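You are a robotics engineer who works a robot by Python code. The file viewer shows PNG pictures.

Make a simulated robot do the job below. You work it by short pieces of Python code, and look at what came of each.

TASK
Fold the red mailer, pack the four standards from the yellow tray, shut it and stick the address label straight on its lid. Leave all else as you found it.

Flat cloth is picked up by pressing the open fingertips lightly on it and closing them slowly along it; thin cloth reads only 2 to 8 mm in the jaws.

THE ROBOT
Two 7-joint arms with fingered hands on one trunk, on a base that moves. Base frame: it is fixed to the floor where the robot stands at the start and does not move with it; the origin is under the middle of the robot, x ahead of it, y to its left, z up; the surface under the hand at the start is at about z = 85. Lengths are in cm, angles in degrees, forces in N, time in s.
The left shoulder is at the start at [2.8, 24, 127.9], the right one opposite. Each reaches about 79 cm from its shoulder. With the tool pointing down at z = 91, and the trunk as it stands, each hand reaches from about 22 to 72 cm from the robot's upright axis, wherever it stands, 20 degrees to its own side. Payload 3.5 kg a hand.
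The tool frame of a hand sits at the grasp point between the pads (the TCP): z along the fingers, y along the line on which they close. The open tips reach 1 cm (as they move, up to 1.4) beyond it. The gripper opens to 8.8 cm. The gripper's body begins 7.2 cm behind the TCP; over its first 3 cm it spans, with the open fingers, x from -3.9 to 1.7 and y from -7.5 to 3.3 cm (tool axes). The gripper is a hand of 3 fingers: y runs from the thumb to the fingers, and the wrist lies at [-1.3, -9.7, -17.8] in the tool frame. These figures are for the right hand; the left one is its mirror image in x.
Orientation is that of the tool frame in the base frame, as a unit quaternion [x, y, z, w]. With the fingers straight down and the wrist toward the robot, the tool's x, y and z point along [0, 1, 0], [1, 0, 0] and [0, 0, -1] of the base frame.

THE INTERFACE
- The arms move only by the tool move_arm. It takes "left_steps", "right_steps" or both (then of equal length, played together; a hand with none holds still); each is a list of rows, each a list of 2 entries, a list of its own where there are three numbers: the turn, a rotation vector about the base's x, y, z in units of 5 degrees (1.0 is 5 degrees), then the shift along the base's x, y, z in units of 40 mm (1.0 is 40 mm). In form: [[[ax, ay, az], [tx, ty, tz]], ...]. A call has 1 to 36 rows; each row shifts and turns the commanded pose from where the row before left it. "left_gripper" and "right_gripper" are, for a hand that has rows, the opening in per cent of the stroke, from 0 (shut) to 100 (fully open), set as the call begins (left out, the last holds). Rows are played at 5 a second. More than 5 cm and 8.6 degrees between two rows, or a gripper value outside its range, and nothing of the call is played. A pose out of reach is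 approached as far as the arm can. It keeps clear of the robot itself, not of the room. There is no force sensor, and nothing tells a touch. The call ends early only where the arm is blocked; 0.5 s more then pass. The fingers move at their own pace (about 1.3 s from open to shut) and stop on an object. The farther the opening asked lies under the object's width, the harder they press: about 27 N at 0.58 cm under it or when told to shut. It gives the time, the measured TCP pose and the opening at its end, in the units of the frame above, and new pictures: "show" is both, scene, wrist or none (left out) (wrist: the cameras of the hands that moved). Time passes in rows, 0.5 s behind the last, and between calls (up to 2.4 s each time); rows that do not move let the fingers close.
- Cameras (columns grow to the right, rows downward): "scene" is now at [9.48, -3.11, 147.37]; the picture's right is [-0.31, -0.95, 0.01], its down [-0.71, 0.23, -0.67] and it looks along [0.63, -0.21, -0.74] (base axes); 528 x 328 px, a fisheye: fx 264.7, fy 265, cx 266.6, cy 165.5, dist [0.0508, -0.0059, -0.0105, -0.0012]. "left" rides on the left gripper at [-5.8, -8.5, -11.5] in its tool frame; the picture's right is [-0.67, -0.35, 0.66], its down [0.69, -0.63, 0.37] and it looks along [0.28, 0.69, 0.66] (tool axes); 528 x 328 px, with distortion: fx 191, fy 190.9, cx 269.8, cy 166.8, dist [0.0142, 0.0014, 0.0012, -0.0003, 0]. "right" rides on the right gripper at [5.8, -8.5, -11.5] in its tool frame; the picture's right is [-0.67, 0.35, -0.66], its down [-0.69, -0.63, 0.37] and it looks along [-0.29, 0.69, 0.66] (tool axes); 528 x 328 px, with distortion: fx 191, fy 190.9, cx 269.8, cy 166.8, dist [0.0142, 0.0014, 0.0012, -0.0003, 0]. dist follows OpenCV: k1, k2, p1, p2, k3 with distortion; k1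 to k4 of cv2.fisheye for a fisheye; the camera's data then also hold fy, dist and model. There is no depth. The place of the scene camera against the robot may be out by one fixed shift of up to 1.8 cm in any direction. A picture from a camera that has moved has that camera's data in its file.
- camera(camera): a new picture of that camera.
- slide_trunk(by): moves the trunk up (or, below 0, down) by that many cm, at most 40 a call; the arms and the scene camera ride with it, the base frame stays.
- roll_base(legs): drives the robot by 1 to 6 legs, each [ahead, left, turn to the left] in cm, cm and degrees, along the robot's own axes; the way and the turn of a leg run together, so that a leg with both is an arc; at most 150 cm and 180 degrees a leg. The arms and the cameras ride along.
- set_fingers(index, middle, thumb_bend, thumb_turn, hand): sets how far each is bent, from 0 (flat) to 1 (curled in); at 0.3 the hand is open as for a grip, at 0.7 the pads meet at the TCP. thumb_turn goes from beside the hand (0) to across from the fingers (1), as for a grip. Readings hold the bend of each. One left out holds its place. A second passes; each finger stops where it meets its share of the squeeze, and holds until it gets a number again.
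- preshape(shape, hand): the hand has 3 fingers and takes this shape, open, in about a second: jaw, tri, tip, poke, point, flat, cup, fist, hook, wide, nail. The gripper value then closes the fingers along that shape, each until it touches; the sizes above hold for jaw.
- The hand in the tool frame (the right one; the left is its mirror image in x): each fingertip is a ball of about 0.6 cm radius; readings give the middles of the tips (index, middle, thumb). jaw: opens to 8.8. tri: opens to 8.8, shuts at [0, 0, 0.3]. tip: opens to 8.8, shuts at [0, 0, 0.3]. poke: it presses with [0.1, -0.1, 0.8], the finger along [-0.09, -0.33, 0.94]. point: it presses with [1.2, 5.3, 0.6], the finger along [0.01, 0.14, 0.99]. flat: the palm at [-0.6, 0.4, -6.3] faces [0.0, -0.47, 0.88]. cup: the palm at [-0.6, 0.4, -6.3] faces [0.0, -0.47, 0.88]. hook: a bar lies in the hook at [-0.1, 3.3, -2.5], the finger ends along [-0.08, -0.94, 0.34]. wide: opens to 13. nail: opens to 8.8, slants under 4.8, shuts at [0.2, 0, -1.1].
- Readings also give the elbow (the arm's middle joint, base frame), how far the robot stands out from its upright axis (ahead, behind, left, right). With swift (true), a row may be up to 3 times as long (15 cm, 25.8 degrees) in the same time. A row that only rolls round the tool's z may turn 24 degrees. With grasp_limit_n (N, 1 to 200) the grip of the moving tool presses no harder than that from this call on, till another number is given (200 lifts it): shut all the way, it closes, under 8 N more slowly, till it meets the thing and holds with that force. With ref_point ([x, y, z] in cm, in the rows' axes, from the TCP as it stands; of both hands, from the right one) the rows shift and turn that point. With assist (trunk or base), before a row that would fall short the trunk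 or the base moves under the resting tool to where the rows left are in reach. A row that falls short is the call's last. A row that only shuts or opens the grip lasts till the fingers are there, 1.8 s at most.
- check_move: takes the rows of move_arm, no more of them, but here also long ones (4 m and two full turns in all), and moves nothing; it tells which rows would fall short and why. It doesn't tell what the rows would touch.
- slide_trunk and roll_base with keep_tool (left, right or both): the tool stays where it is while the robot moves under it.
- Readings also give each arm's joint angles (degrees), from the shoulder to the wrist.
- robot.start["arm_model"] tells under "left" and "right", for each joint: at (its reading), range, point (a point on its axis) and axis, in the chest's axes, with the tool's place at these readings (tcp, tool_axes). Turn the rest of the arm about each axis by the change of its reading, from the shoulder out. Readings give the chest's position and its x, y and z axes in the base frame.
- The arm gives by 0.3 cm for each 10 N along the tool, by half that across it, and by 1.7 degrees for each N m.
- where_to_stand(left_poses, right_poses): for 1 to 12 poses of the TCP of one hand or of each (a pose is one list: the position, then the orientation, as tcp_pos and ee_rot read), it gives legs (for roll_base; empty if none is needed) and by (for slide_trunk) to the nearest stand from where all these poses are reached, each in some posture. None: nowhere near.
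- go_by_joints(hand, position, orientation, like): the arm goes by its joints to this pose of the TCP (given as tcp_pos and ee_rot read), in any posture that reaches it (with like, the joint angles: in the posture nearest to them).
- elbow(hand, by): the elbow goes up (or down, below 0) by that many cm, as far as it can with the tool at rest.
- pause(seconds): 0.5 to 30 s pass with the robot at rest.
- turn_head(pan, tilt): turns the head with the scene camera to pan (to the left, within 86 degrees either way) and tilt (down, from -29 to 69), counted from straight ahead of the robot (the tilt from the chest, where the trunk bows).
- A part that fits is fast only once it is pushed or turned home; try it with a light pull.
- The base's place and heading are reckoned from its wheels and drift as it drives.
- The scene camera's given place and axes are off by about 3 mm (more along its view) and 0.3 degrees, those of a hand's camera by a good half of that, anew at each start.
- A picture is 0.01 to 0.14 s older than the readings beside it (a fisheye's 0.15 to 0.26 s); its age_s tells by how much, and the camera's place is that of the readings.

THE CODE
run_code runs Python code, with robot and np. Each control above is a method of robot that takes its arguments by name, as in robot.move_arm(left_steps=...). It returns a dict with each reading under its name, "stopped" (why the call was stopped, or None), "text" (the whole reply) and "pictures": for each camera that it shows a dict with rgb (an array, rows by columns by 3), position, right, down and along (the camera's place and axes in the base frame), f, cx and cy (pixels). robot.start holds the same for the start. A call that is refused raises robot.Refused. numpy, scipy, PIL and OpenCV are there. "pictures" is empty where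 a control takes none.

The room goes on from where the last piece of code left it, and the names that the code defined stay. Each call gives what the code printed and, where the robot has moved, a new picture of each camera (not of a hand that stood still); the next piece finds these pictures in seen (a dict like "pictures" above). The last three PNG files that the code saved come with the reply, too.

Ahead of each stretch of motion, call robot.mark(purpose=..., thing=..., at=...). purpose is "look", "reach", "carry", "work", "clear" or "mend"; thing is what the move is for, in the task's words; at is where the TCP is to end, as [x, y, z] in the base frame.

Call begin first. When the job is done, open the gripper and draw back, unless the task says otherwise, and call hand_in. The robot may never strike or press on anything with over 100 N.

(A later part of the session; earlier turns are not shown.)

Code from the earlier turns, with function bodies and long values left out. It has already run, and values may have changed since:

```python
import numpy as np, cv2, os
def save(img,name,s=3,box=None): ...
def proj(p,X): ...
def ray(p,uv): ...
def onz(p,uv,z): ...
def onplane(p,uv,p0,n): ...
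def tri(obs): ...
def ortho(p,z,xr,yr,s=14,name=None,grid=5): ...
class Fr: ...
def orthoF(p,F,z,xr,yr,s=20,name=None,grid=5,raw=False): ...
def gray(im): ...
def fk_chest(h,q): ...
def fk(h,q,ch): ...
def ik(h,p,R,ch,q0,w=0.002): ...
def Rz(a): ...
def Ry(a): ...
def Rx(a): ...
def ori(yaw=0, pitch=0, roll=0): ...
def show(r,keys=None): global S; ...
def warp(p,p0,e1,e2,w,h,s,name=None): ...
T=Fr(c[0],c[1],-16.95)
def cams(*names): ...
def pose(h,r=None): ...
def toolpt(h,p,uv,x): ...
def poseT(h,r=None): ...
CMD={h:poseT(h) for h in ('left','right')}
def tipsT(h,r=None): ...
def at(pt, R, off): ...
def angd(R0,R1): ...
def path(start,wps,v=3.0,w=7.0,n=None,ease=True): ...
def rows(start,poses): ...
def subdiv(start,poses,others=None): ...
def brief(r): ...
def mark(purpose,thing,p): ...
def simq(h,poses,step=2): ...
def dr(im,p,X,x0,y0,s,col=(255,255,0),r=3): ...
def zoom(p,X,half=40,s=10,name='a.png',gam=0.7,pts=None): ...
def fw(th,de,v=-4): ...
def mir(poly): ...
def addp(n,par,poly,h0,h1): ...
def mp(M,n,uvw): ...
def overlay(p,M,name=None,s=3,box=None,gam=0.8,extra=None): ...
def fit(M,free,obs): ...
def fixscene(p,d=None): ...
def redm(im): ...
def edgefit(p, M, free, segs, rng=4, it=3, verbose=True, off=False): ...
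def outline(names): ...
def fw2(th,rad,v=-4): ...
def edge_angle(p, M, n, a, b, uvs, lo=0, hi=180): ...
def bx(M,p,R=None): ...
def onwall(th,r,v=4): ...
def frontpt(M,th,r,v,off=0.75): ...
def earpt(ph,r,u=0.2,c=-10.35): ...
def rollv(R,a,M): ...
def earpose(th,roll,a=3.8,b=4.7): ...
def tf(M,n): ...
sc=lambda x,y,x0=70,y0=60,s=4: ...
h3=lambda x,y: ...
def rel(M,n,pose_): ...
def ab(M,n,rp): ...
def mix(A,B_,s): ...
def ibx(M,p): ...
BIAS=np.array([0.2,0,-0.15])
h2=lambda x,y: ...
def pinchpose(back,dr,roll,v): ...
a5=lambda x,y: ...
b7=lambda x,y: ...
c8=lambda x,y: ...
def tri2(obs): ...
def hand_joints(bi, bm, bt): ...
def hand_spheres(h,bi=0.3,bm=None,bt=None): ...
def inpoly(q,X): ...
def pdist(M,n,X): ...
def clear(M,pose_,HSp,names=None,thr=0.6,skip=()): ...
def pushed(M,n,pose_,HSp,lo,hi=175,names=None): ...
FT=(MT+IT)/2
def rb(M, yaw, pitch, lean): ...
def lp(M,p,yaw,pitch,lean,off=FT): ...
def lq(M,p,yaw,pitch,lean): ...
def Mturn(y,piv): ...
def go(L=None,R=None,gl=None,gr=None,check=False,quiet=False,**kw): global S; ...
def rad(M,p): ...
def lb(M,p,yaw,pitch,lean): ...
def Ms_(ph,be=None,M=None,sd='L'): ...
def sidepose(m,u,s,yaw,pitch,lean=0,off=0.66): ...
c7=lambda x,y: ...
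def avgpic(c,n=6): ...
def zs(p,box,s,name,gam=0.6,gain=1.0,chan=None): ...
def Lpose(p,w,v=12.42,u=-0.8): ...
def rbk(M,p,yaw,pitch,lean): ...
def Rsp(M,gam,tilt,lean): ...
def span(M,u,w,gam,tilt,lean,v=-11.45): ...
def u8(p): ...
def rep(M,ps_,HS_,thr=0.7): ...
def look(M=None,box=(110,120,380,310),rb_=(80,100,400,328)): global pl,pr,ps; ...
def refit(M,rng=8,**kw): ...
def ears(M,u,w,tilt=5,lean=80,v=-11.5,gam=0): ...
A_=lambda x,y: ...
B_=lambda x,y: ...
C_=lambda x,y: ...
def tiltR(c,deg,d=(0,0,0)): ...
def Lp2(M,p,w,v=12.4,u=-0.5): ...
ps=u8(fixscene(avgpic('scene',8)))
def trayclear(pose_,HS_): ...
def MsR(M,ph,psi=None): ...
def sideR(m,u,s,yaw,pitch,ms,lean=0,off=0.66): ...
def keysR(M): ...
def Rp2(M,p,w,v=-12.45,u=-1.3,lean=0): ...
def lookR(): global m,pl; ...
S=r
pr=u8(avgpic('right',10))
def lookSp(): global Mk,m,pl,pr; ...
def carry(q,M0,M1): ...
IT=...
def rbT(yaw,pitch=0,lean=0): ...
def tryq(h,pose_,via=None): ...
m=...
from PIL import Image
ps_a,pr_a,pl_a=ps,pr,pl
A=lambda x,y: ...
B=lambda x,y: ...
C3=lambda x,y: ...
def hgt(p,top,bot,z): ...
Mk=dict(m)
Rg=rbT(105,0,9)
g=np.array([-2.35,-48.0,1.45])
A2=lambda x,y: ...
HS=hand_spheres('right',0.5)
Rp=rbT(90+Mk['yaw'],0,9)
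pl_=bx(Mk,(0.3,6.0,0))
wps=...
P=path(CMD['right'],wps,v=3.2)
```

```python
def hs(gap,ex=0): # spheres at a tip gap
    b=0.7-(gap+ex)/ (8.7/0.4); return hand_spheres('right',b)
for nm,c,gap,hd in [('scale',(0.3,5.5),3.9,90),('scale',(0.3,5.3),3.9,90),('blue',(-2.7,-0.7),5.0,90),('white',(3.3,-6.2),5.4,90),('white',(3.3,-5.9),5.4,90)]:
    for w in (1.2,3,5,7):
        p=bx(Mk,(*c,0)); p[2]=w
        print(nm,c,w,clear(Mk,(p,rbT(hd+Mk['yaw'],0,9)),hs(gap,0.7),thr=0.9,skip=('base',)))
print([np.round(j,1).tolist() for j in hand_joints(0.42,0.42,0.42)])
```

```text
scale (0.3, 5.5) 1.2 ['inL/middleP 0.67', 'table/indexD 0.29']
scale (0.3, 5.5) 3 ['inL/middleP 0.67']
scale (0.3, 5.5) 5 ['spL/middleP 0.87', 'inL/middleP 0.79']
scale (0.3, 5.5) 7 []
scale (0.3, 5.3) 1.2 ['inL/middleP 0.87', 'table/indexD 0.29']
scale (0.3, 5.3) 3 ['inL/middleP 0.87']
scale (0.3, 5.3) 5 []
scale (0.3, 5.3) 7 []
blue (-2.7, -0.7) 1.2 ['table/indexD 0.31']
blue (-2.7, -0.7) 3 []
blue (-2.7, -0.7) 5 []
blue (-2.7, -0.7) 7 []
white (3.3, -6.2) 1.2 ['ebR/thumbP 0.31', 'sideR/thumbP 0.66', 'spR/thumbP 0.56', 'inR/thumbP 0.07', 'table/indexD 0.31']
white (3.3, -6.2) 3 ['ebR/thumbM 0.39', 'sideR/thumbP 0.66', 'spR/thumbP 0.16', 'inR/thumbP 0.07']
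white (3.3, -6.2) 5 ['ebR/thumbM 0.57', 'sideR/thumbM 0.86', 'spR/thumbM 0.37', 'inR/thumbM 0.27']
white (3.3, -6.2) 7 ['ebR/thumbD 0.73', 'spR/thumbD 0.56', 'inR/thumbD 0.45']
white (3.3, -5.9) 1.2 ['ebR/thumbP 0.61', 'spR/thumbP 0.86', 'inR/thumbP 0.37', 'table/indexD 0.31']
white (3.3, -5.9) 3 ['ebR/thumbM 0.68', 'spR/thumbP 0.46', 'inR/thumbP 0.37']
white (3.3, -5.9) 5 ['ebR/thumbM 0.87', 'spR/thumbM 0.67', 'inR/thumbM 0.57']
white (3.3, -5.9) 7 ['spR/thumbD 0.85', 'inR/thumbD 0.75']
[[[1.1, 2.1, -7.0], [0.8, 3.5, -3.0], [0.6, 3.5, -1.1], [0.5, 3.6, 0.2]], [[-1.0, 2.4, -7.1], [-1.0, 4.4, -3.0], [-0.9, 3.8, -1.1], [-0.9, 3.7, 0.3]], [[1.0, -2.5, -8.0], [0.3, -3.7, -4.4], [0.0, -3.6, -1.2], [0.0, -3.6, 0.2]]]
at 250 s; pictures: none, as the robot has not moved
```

```python
pl_=bx(Mk,(0.35,5.9,0)); pl_[2]=1.2
wps=[(CMD['right'][0]+[0,0.3,3.5],Rg),(np.array([0.5,-36,10.5]),rbT(100,0,9)),(np.array([3.3,-15,11.5]),Rp),(pl_+[0,-4,9.3],Rp),(pl_+[0,-0.3,6.0],Rp)]
P=path(CMD['right'],wps,v=3.2)
mark('carry','glass scale (standard) into the mailer',pl_)
r=go(R=P)
look(); overlay(pr,Mk,'a.png',s=3); overlay(ps,Mk,'b.png',s=5,box=(110,60,330,250))
```

```text
t 254.9 stopped: None
left tcp [ 7.91 24.13 16.21] err [0.1  0.2  0.21] ang 0.5 gap 0.0 q [ 22.  31.  12.  96. 123. -69. -41.]
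    tips [[7.66, 23.31, 16.17], [8.97, 24.36, 16.21], [8.08, 24.13, 16.05]] bend [0.7, 0.71, 0.7, 1.0]
right tcp [3.26 5.98 7.47] err [-0.15  0.05  0.27] ang 0.4 gap 3.46 q [ 63.  22. -46.  87.  93. -83.  -8.]
    tips [[2.79, 8.16, 7.02], [4.12, 8.14, 7.32], [3.48, 3.2, 7.15]] bend [0.56, 0.56, 0.52, 1.0]
at 255 s; pictures: scene, right, a.png, b.png
```

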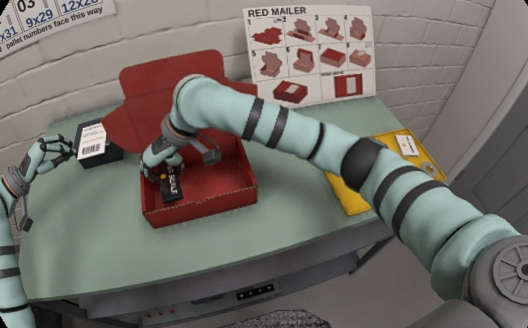

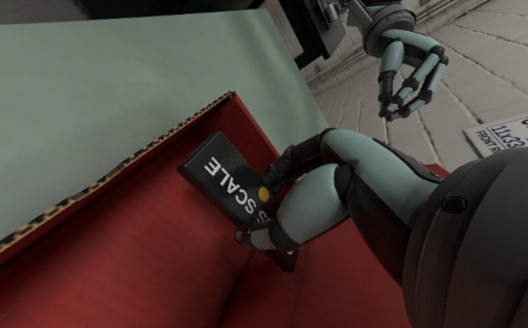

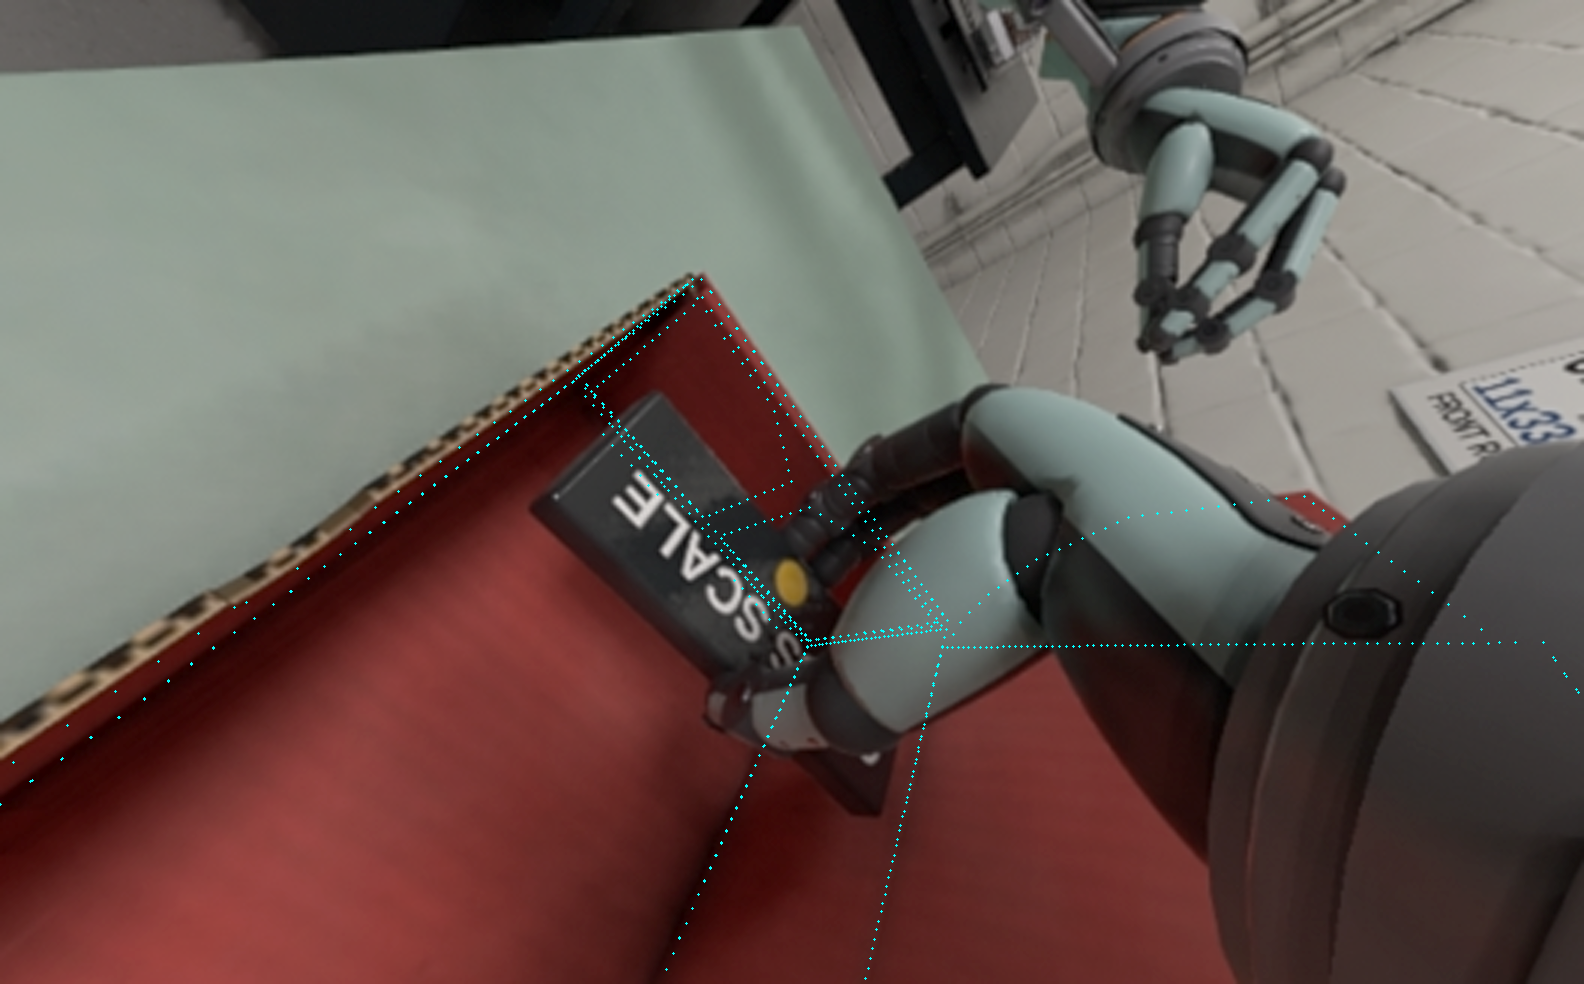

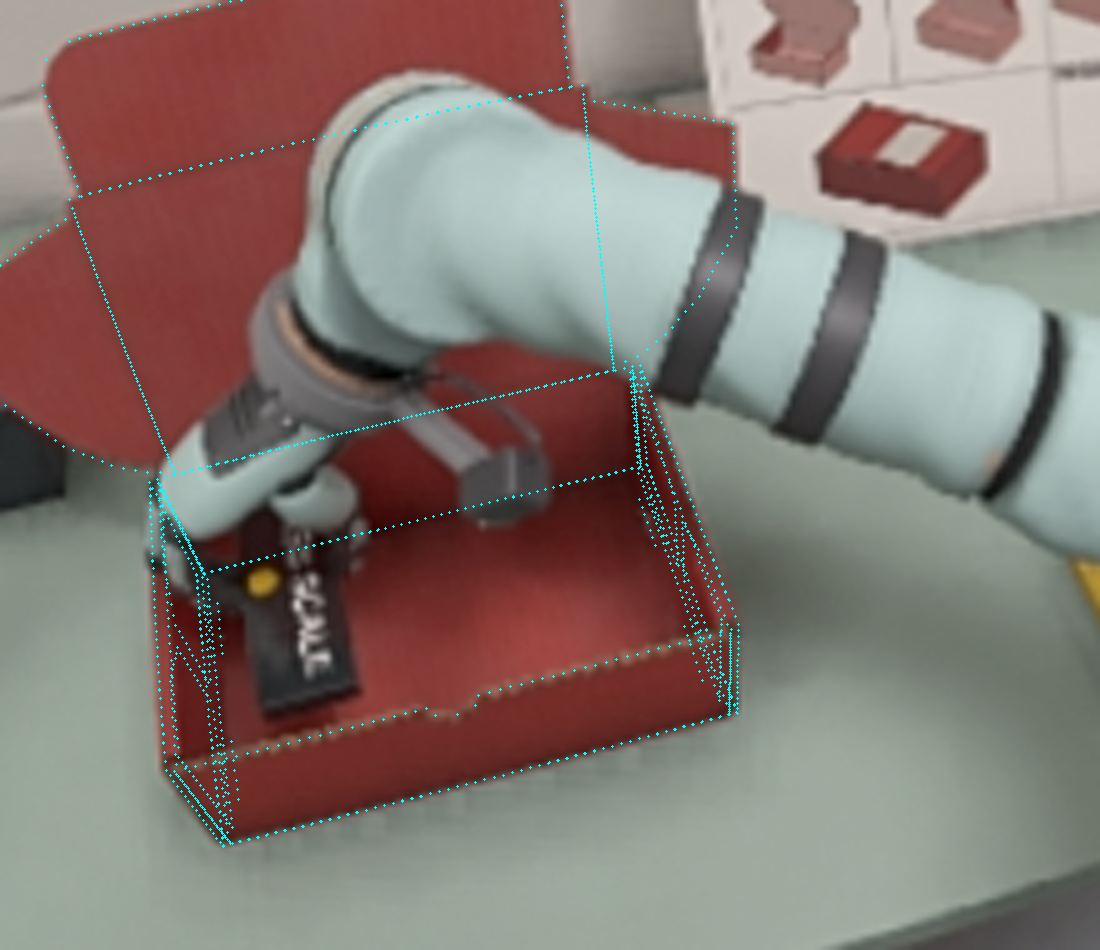

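```python
pl_[2]=1.03
r=go(R=path(CMD['right'],[(pl_+[0.1,-0.05,0],Rp)],v=1.6))
mark('clear','glass scale (standard)',pl_)
r=go(R=[CMD['right']],gr=36)
look(); overlay(pr,Mk,'a.png',s=3); overlay(ps,Mk,'b.png',s=5,box=(110,60,330,250))
```

```text
t 258.5 stopped: None
left tcp [ 7.81 23.94 16.33] err [-0.    0.01  0.33] ang 0.6 gap 0.0 q [ 22.  31.  12.  96. 123. -69. -42.]
    tips [[7.56, 23.12, 16.29], [8.87, 24.17, 16.33], [7.98, 23.95, 16.17]] bend [0.7, 0.71, 0.7, 1.0]
right tcp [3.38 6.05 1.53] err [-0.12 -0.13  0.5 ] ang 0.3 gap 3.46 q [ 57.  19. -47.  82.  86. -78. -16.]
    tips [[2.92, 8.24, 1.09], [4.25, 8.2, 1.38], [3.47, 3.23, 1.24]] bend [0.56, 0.56, 0.52, 1.0]
t 260.0 stopped: None
left tcp [ 7.84 24.02 16.21] err [0.03 0.09 0.21] ang 0.6 gap 0.0 q [ 22.  31.  12.  96. 123. -69. -42.]
    tips [[7.58, 23.2, 16.17], [8.9, 24.25, 16.21], [8.0, 24.03, 16.05]] bend [0.7, 0.71, 0.7, 1.0]
right tcp [3.3  5.88 1.42] err [-0.21 -0.31  0.39] ang 0.4 gap 5.05 q [ 57.  19. -47.  82.  86. -78. -17.]
    tips [[2.72, 9.04, 1.17], [4.17, 9.1, 1.27], [3.45, 2.81, 1.09]] bend [0.46, 0.46, 0.48, 1.0]
at 260 s; pictures: scene, right, a.png, b.png
```

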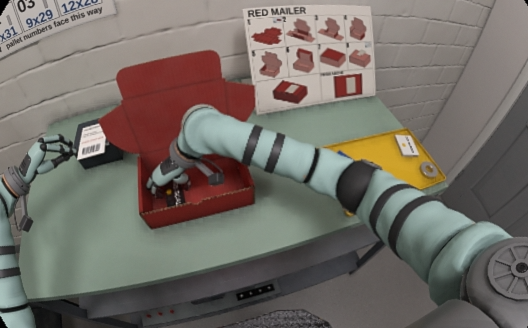

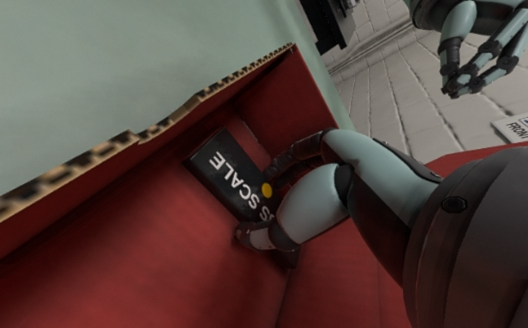

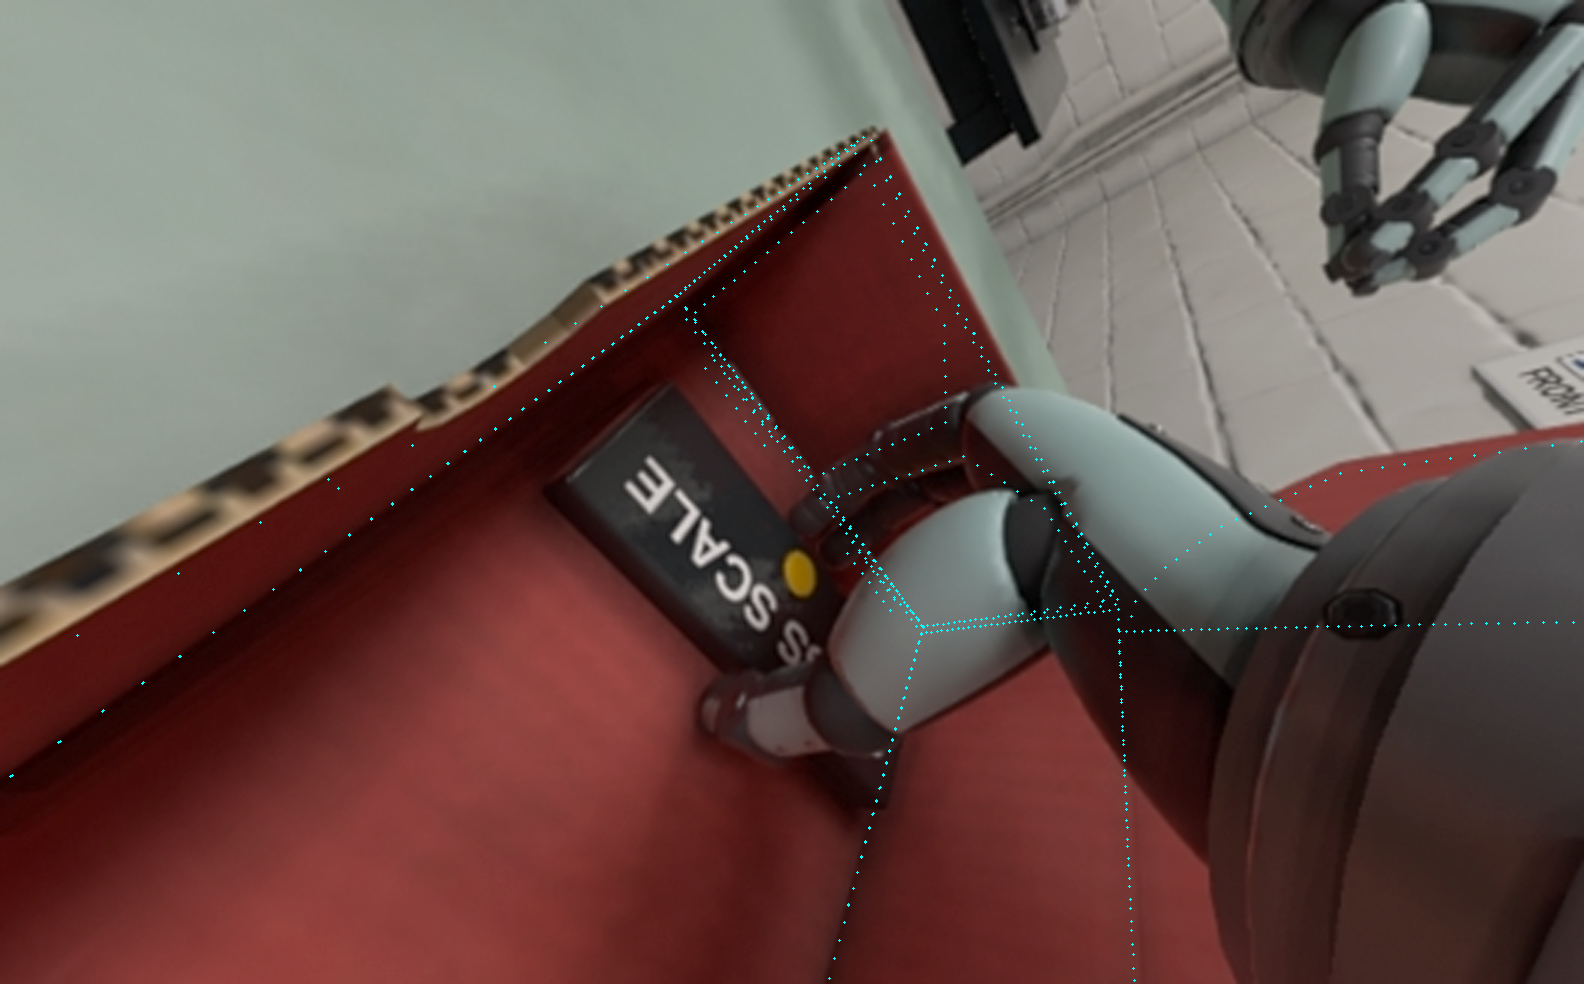

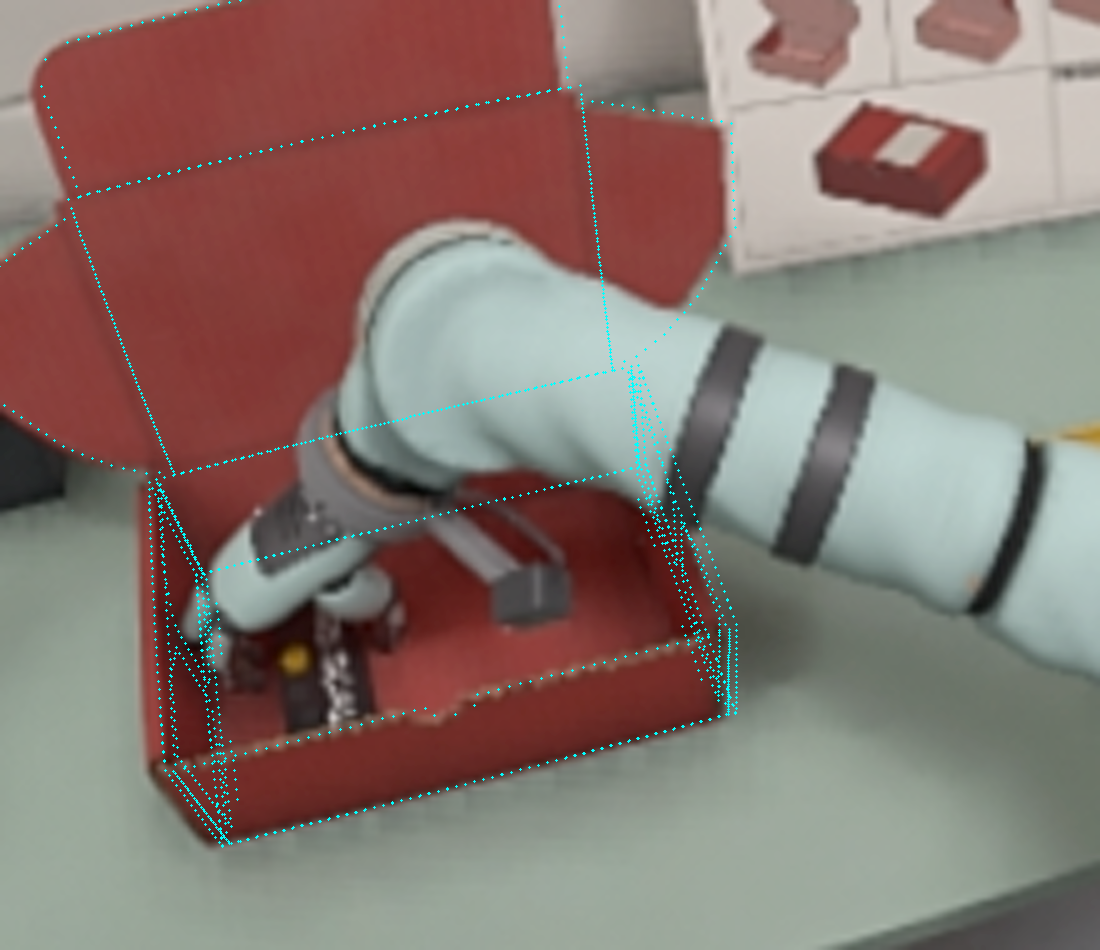

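```python
Rg=rbT(119.5,0,9)
g=np.array([-1.25,-35.3,1.45])
c0=CMD['right'][0]
wps=[(c0+[0,-0.15,4],Rp),(c0+[0,-2.5,9.0],Rp),(np.array([2.8,-12,11.0]),rbT(98,0,9)),(g+[0.6,5,8.0],rbT(116,0,9)),(g+[0,0,5.0],Rg)]
P=path(CMD['right'],wps,v=3.4)
print([clear(Mk,q,HS,thr=0.8) for q in P[3:]])
mark('reach','blue case (standard)',g)
r=go(R=P)
look(); m=edgefit(ps,Mk,['u','v','yaw','back','lid'],outline(['tuck','flL','flR'])+[('base',(-7.5,-11),(-7.5,11))],rng=8,it=5)
overlay(ps,m,'b.png',s=5,box=(110,60,330,250))
a=orthoF(ps,T,1.6,(-15,8),(-63,-29),s=28); b=orthoF(pr,T,1.6,(-15,8),(-63,-29),s=28)
Image.fromarray(np.vstack([a,b])).save('c.png')
```

```text
[[], [], [], [], [], [], [], [], [], [], [], [], [], []]
t 264.7 stopped: None
left tcp [ 7.9  23.82 16.25] err [ 0.09 -0.11  0.25] ang 0.6 gap 0.0 q [ 22.  31.  12.  96. 123. -69. -42.]
    tips [[7.64, 23.0, 16.21], [8.96, 24.05, 16.25], [8.07, 23.83, 16.09]] bend [0.7, 0.71, 0.7, 1.0]
right tcp [ -1.27 -35.58   6.62] err [-0.02 -0.28  0.17] ang 0.3 gap 4.65 q [  37.   66.  -23.   83.  148. -119.  -65.]
    tips [[-3.11, -33.24, 6.1], [-1.97, -32.53, 6.36], [0.37, -38.17, 6.26]] bend [0.48, 0.49, 0.49, 1.0]
{'u': 3.15, 'v': 0.87, 'yaw': 0.8, 'back': 89.07, 'lid': -6.96} n 132 rms 0.40 [0. 0. 0.]
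at 265 s; pictures: scene, right, b.png, c.png
```

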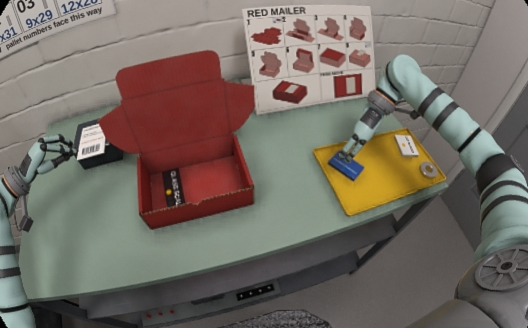

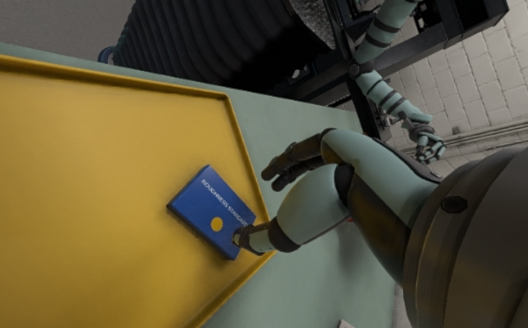

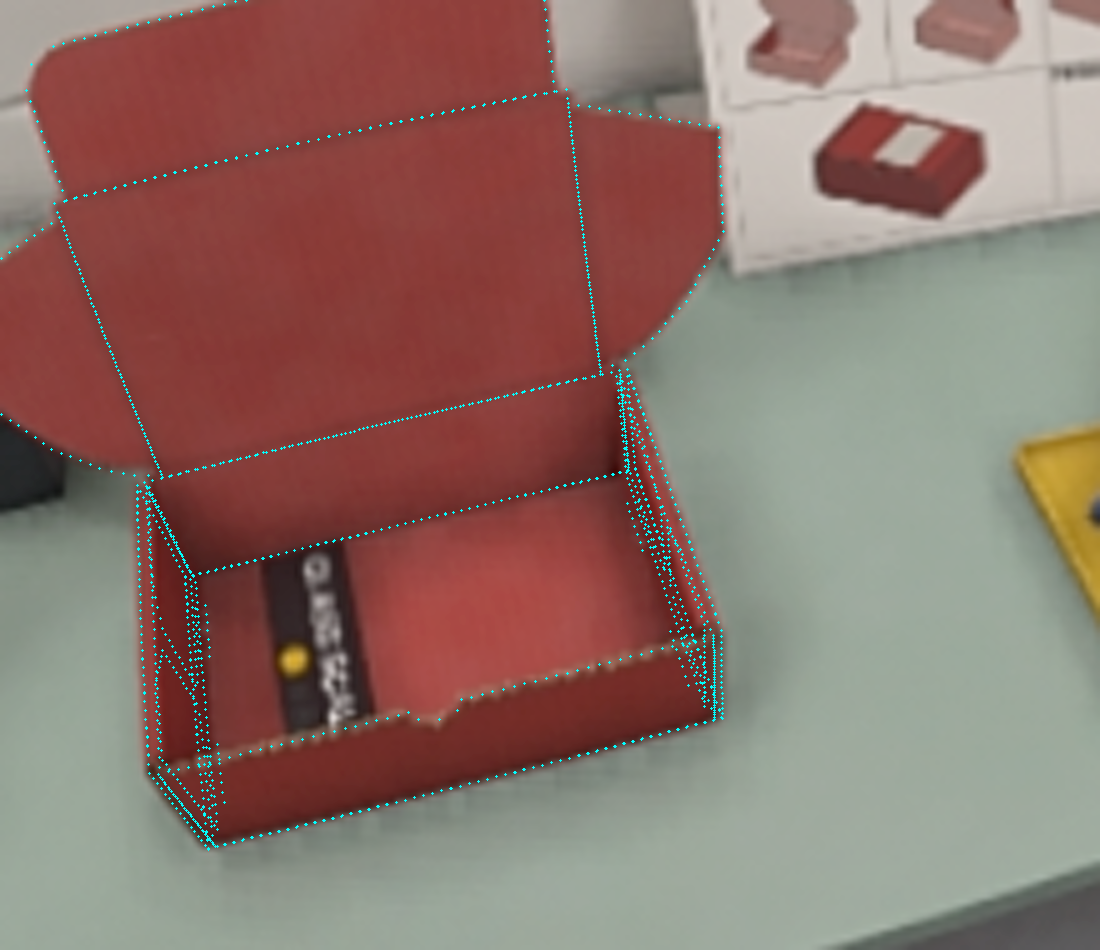

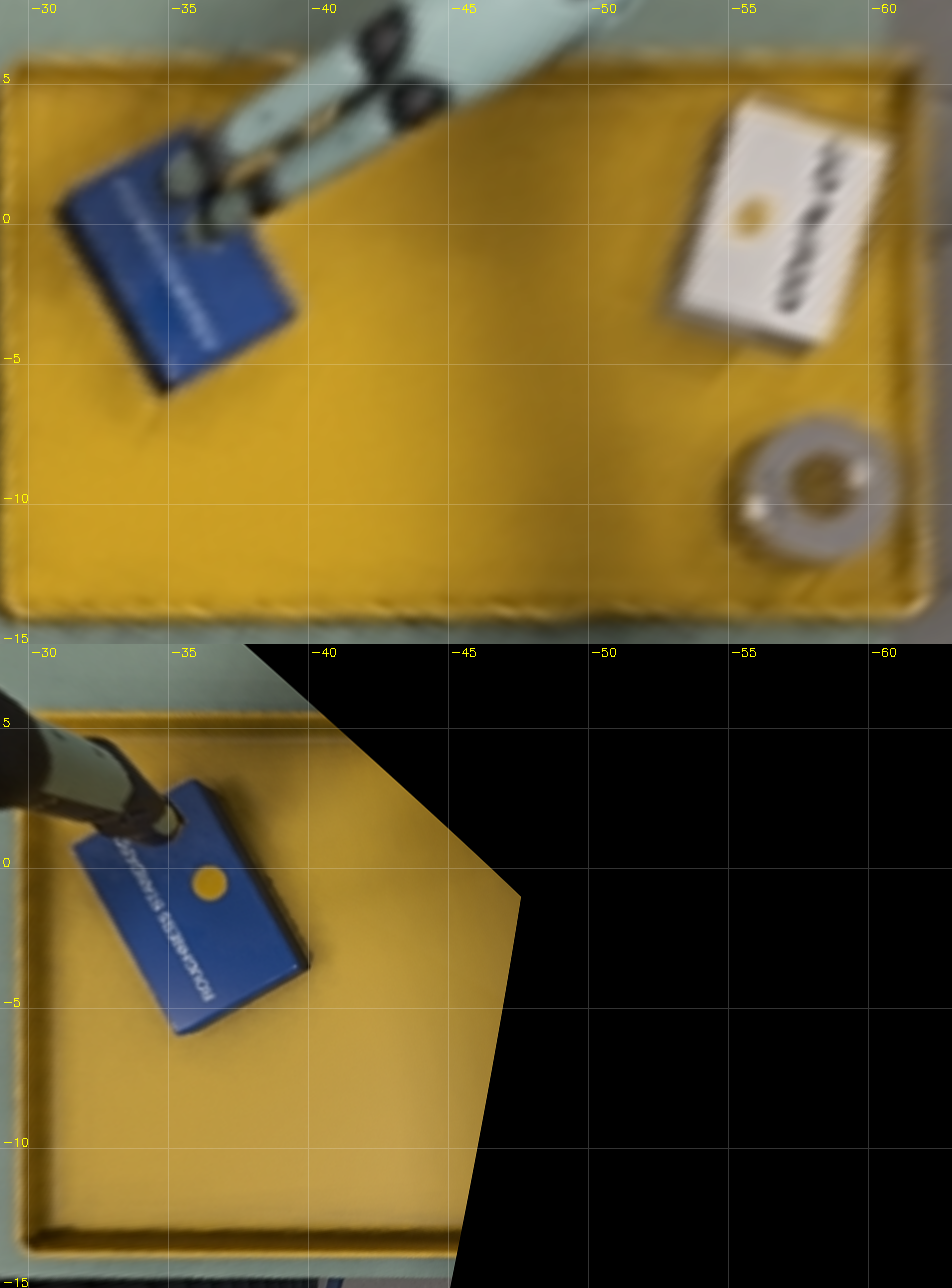

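```python
Mk=dict(m)
g=np.array([-1.2,-35.35,1.42])
r=go(R=path(CMD['right'],[(g,Rg)],n=5),gr=51,quiet=True); print(poseT('right')[0],r['right_finger_gap'])
r=go(R=[CMD['right']],gr=0,grasp_limit_n=12)
look(); zs(pr,(60,60,400,328),4,'a.png',gam=0.7)
a=orthoF(pr,T,1.6,(-10,8),(-45,-29),s=28); b=orthoF(ps,T,1.5,(-6,12),(-13,14),s=28)
Image.fromarray(np.hstack([a,b])).save('c.png')
```

```text
[ -1.13 -35.57   1.74] 6.77
t 269.6 stopped: None
left tcp [ 7.9  23.83 16.25] err [ 0.09 -0.1   0.25] ang 0.6 gap 0.0 q [ 22.  30.  12.  96. 123. -69. -42.]
    tips [[7.64, 23.01, 16.21], [8.96, 24.06, 16.25], [8.06, 23.84, 16.09]] bend [0.7, 0.71, 0.7, 1.0]
right tcp [ -1.13 -35.57   1.7 ] err [ 0.07 -0.22  0.28] ang 0.3 gap 5.05 q [  34.   60.  -22.   79.  141. -118.  -70.]
    tips [[-3.05, -33.28, 1.15], [-1.62, -32.6, 1.44], [0.55, -38.48, 1.37]] bend [0.49, 0.48, 0.45, 1.0]
at 270 s; pictures: scene, right, a.png, c.png
```

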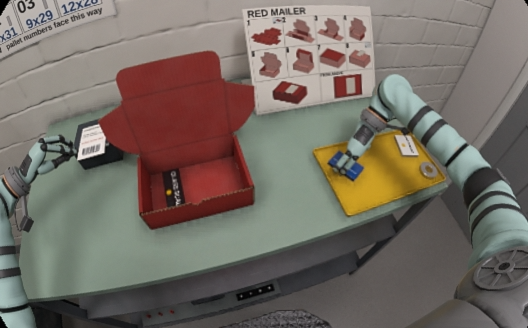

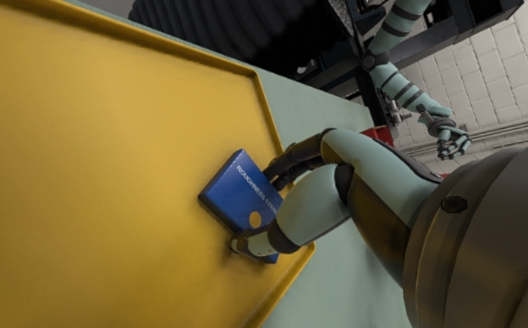

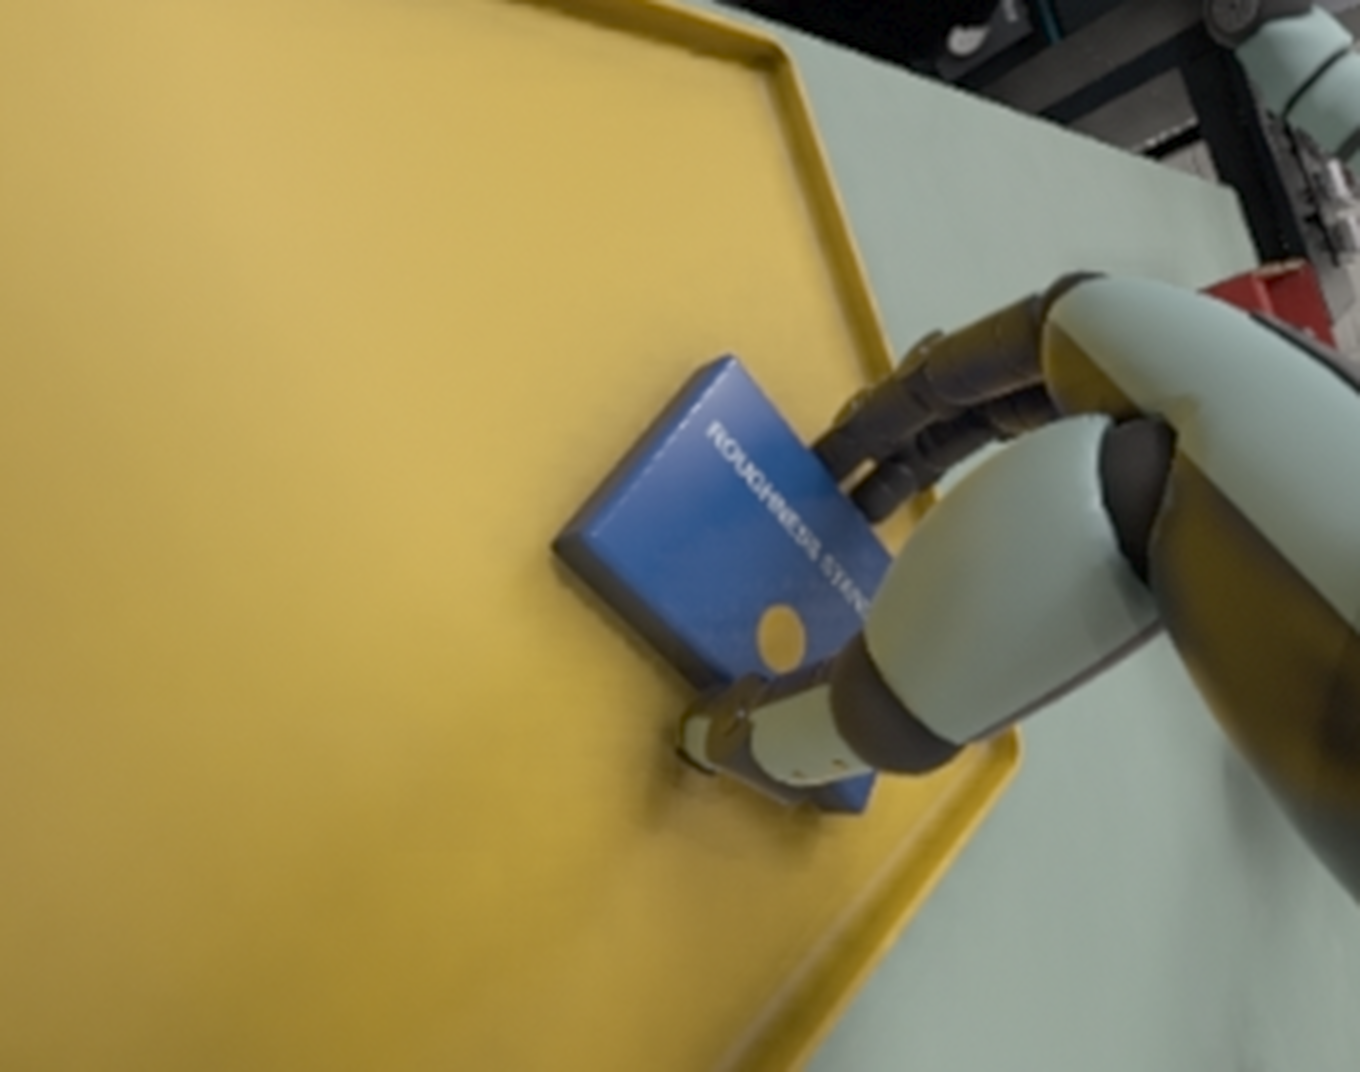

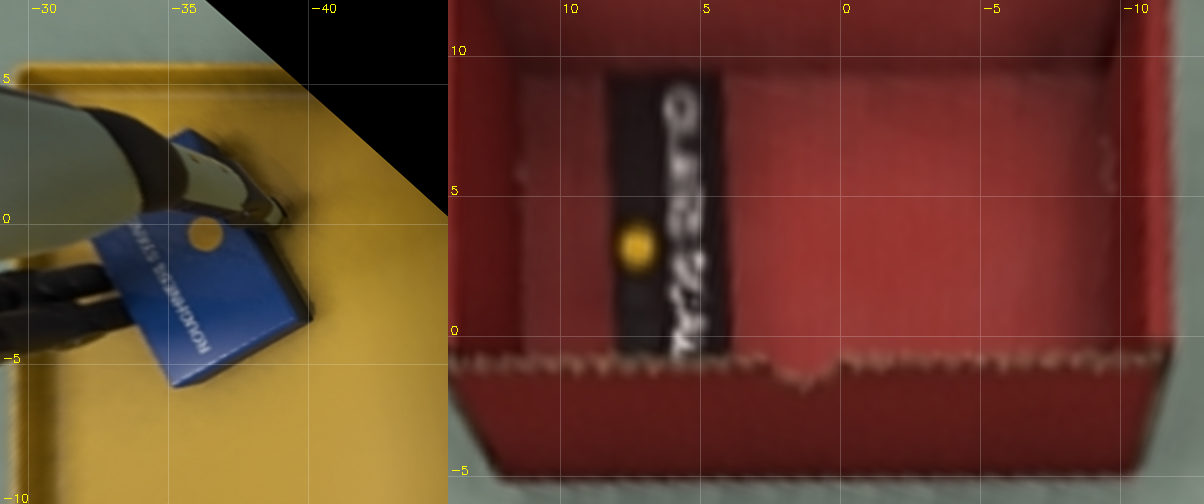

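```python
r=robot.camera(camera='right'); print({k:v for k,v in r.items() if k not in('pictures',)})
zs(u8(avgpic('right',4)),(190,140,330,280),10,'a.png',gam=0.6)
```

```text
{'stopped': None, 'text': 'taken', 'taken': ''}
at 272 s; pictures: a.png
```

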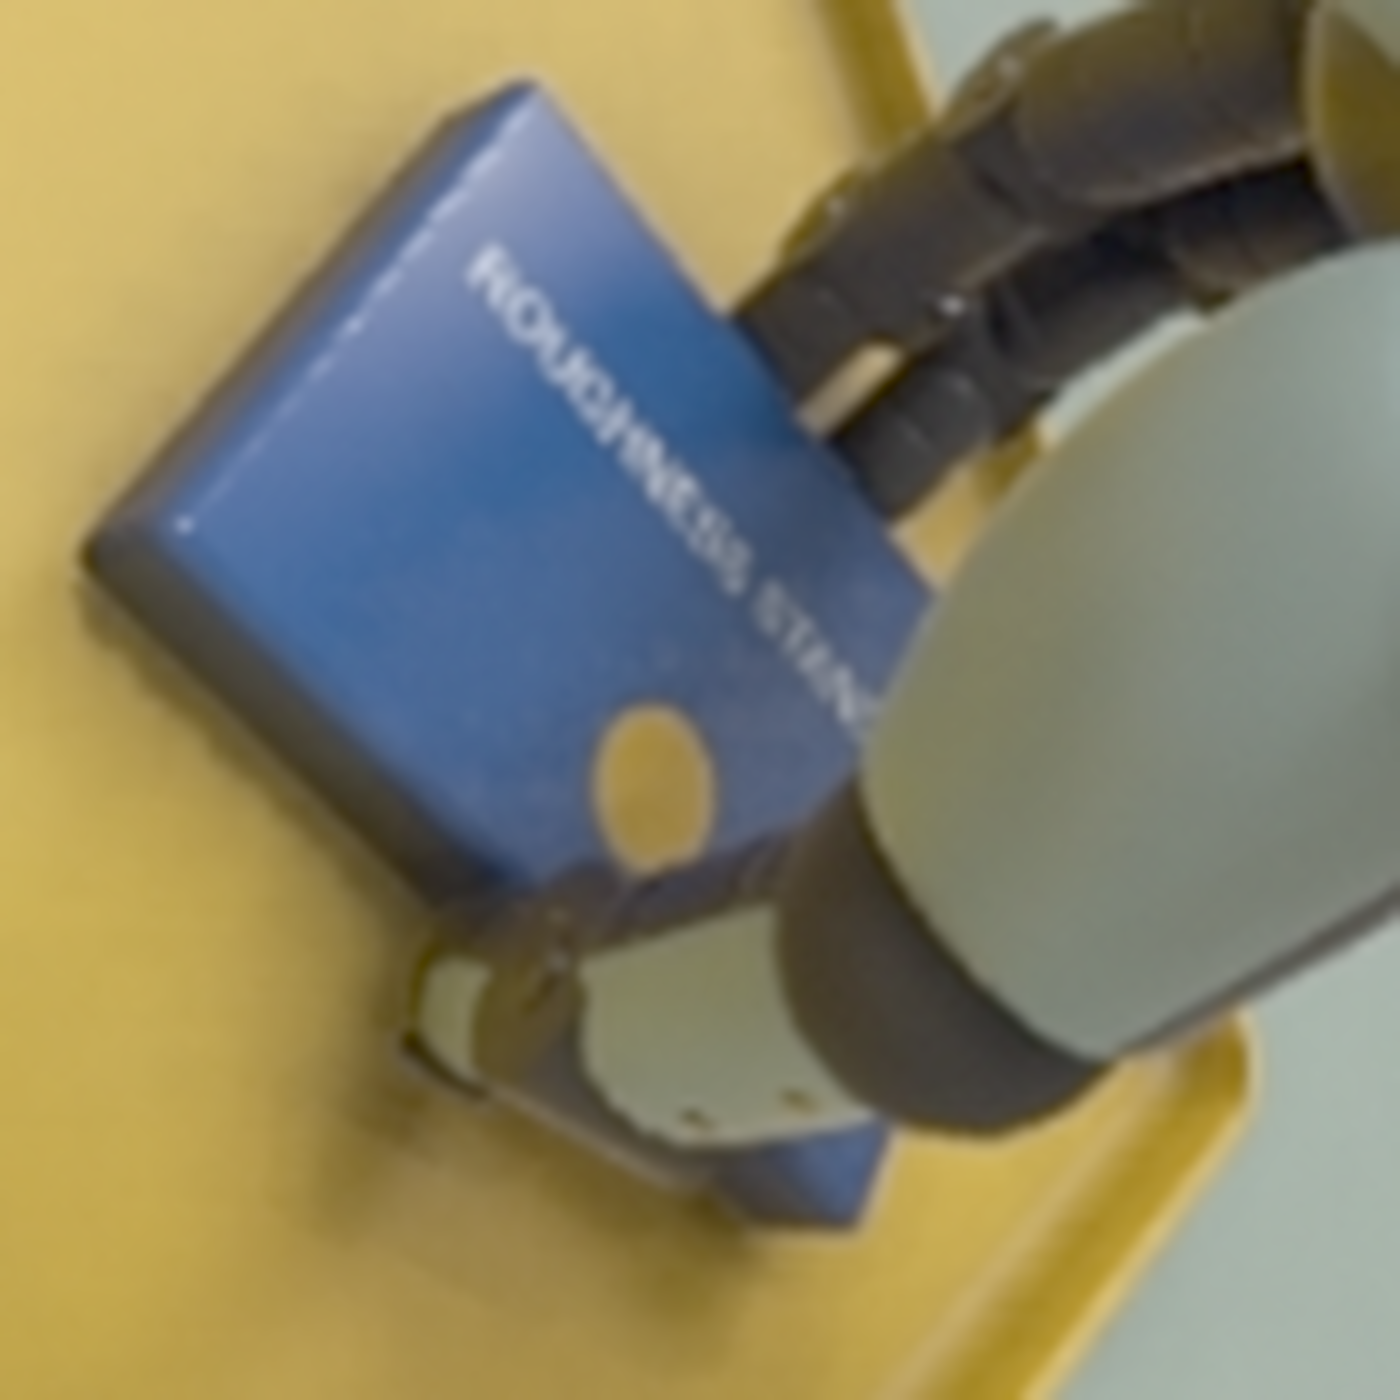

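```python
look()
A2=lambda x,y:sc(x,y,190,140,10)
K=np.array([T.l(onz(pr,A2(*q),86.65)) for q in [(530,82),(172,530),(858,1222)]]); print(K.round(2))
cen=(K[0]+K[2])/2; ang=np.degrees(np.arctan2(*(K[2]-K[1])[[1,0]])); print(cen,ang)
tp,tR=poseT('right'); off=cen-tp; print('off',off)
def place_pose(off,hd0,ang,c,a,w,lean=9):
    d=Mk['yaw']+a-ang
    p=bx(Mk,(*c,0))-Rz(d)@off; p[2]=w
    return p,rbT(hd0+d,0,lean)
pl_,Rp=place_pose(off,119.5,ang,(-2.6,-0.8),4,1.3); print(pl_)
c0=CMD['right'][0]
wps=[(c0+[0,0.3,4.0],Rg),(np.array([-0.5,-24,10.3]),rbT(110,0,9)),(np.array([0.6,-11,10.8]),rbT(99,0,9)),(pl_+[0.3,-2,8.2],Rp),(pl_+[0.15,-0.1,4.0],Rp),(pl_+[0.1,0,0],Rp)]
P=path(CMD['right'],wps,v=2.8)
for q in P: print(q[0].round(1),clear(Mk,q,HS,thr=1.2))
go(R=P,check=True)
```

```text
[[ -5.84 -35.26   1.65]
 [ -3.41 -39.56   1.65]
 [  3.32 -35.8    1.65]]
[ -1.26 -35.53   1.65] 29.19020558512917
off [-0.13  0.04 -0.05]
[ 0.67 -0.06  1.3 ]
[ -1.2 -35.3   3.2] []
[ -1.2 -35.1   4.8] []
[ -1.2 -34.8   6. ] []
[ -1.1 -33.8   7.1] []
[ -1.  -31.8   8.3] []
[ -0.8 -29.1   9.3] []
[ -0.6 -25.9  10.1] []
[ -0.4 -23.   10.4] []
[ -0.2 -19.9  10.6] []
[  0.1 -16.8  10.7] []
[  0.4 -13.6  10.8] []
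[  0.6 -10.5  10.8] []
[ 0.8 -7.3 10.6] []
[ 0.9 -4.4 10.2] []
[ 1.  -2.4  9.6] []
[ 0.9 -1.1  8.4] []
[ 0.8 -0.3  6.2] []
[ 0.8 -0.1  4.5] []
[ 0.8 -0.1  2.9] []
[ 0.8 -0.1  1.3] ['base/indexD 0.11', 'table/indexD 0.39']
right 20 rows; max step 3.2 cm 2.7 deg
every row is in reach
right fingertips at the last pose, as now bent (base frame): [[53.7, -29.7, 86.1], [55.1, -29.9, 86.3], [53.0, -35.6, 86.2]]
at 274 s; pictures: scene, right
```

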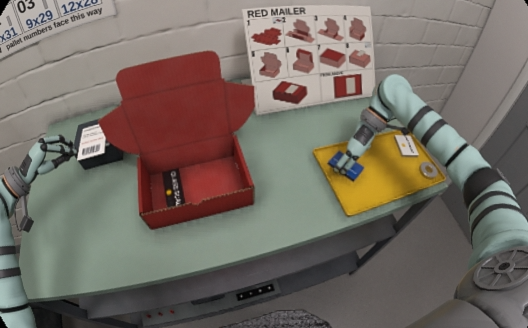

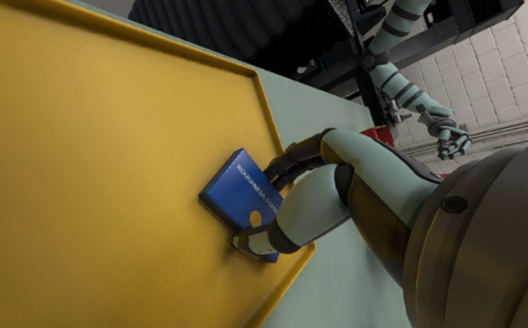

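```python
mark('carry','roughness standard into the mailer',pl_)
r=go(R=P)
look(); overlay(pr,Mk,'a.png',s=3); overlay(ps,Mk,'b.png',s=5,box=(110,60,330,250))
```

```text
t 279.3 stopped: None
left tcp [ 7.67 23.94 16.28] err [-0.14  0.01  0.28] ang 0.6 gap 0.0 q [ 22.  31.  12.  96. 123. -69. -42.]
    tips [[7.42, 23.12, 16.24], [8.74, 24.17, 16.28], [7.84, 23.95, 16.12]] bend [0.7, 0.71, 0.7, 1.0]
right tcp [ 0.72 -0.25  1.67] err [-0.04 -0.19  0.37] ang 0.2 gap 4.57 q [ 50.  29. -43.  95.  92. -82. -19.]
    tips [[0.1, 2.35, 1.23], [1.39, 2.66, 1.42], [1.05, -3.43, 1.39]] bend [0.5, 0.5, 0.48, 1.0]
at 280 s; pictures: scene, right, a.png, b.png
```

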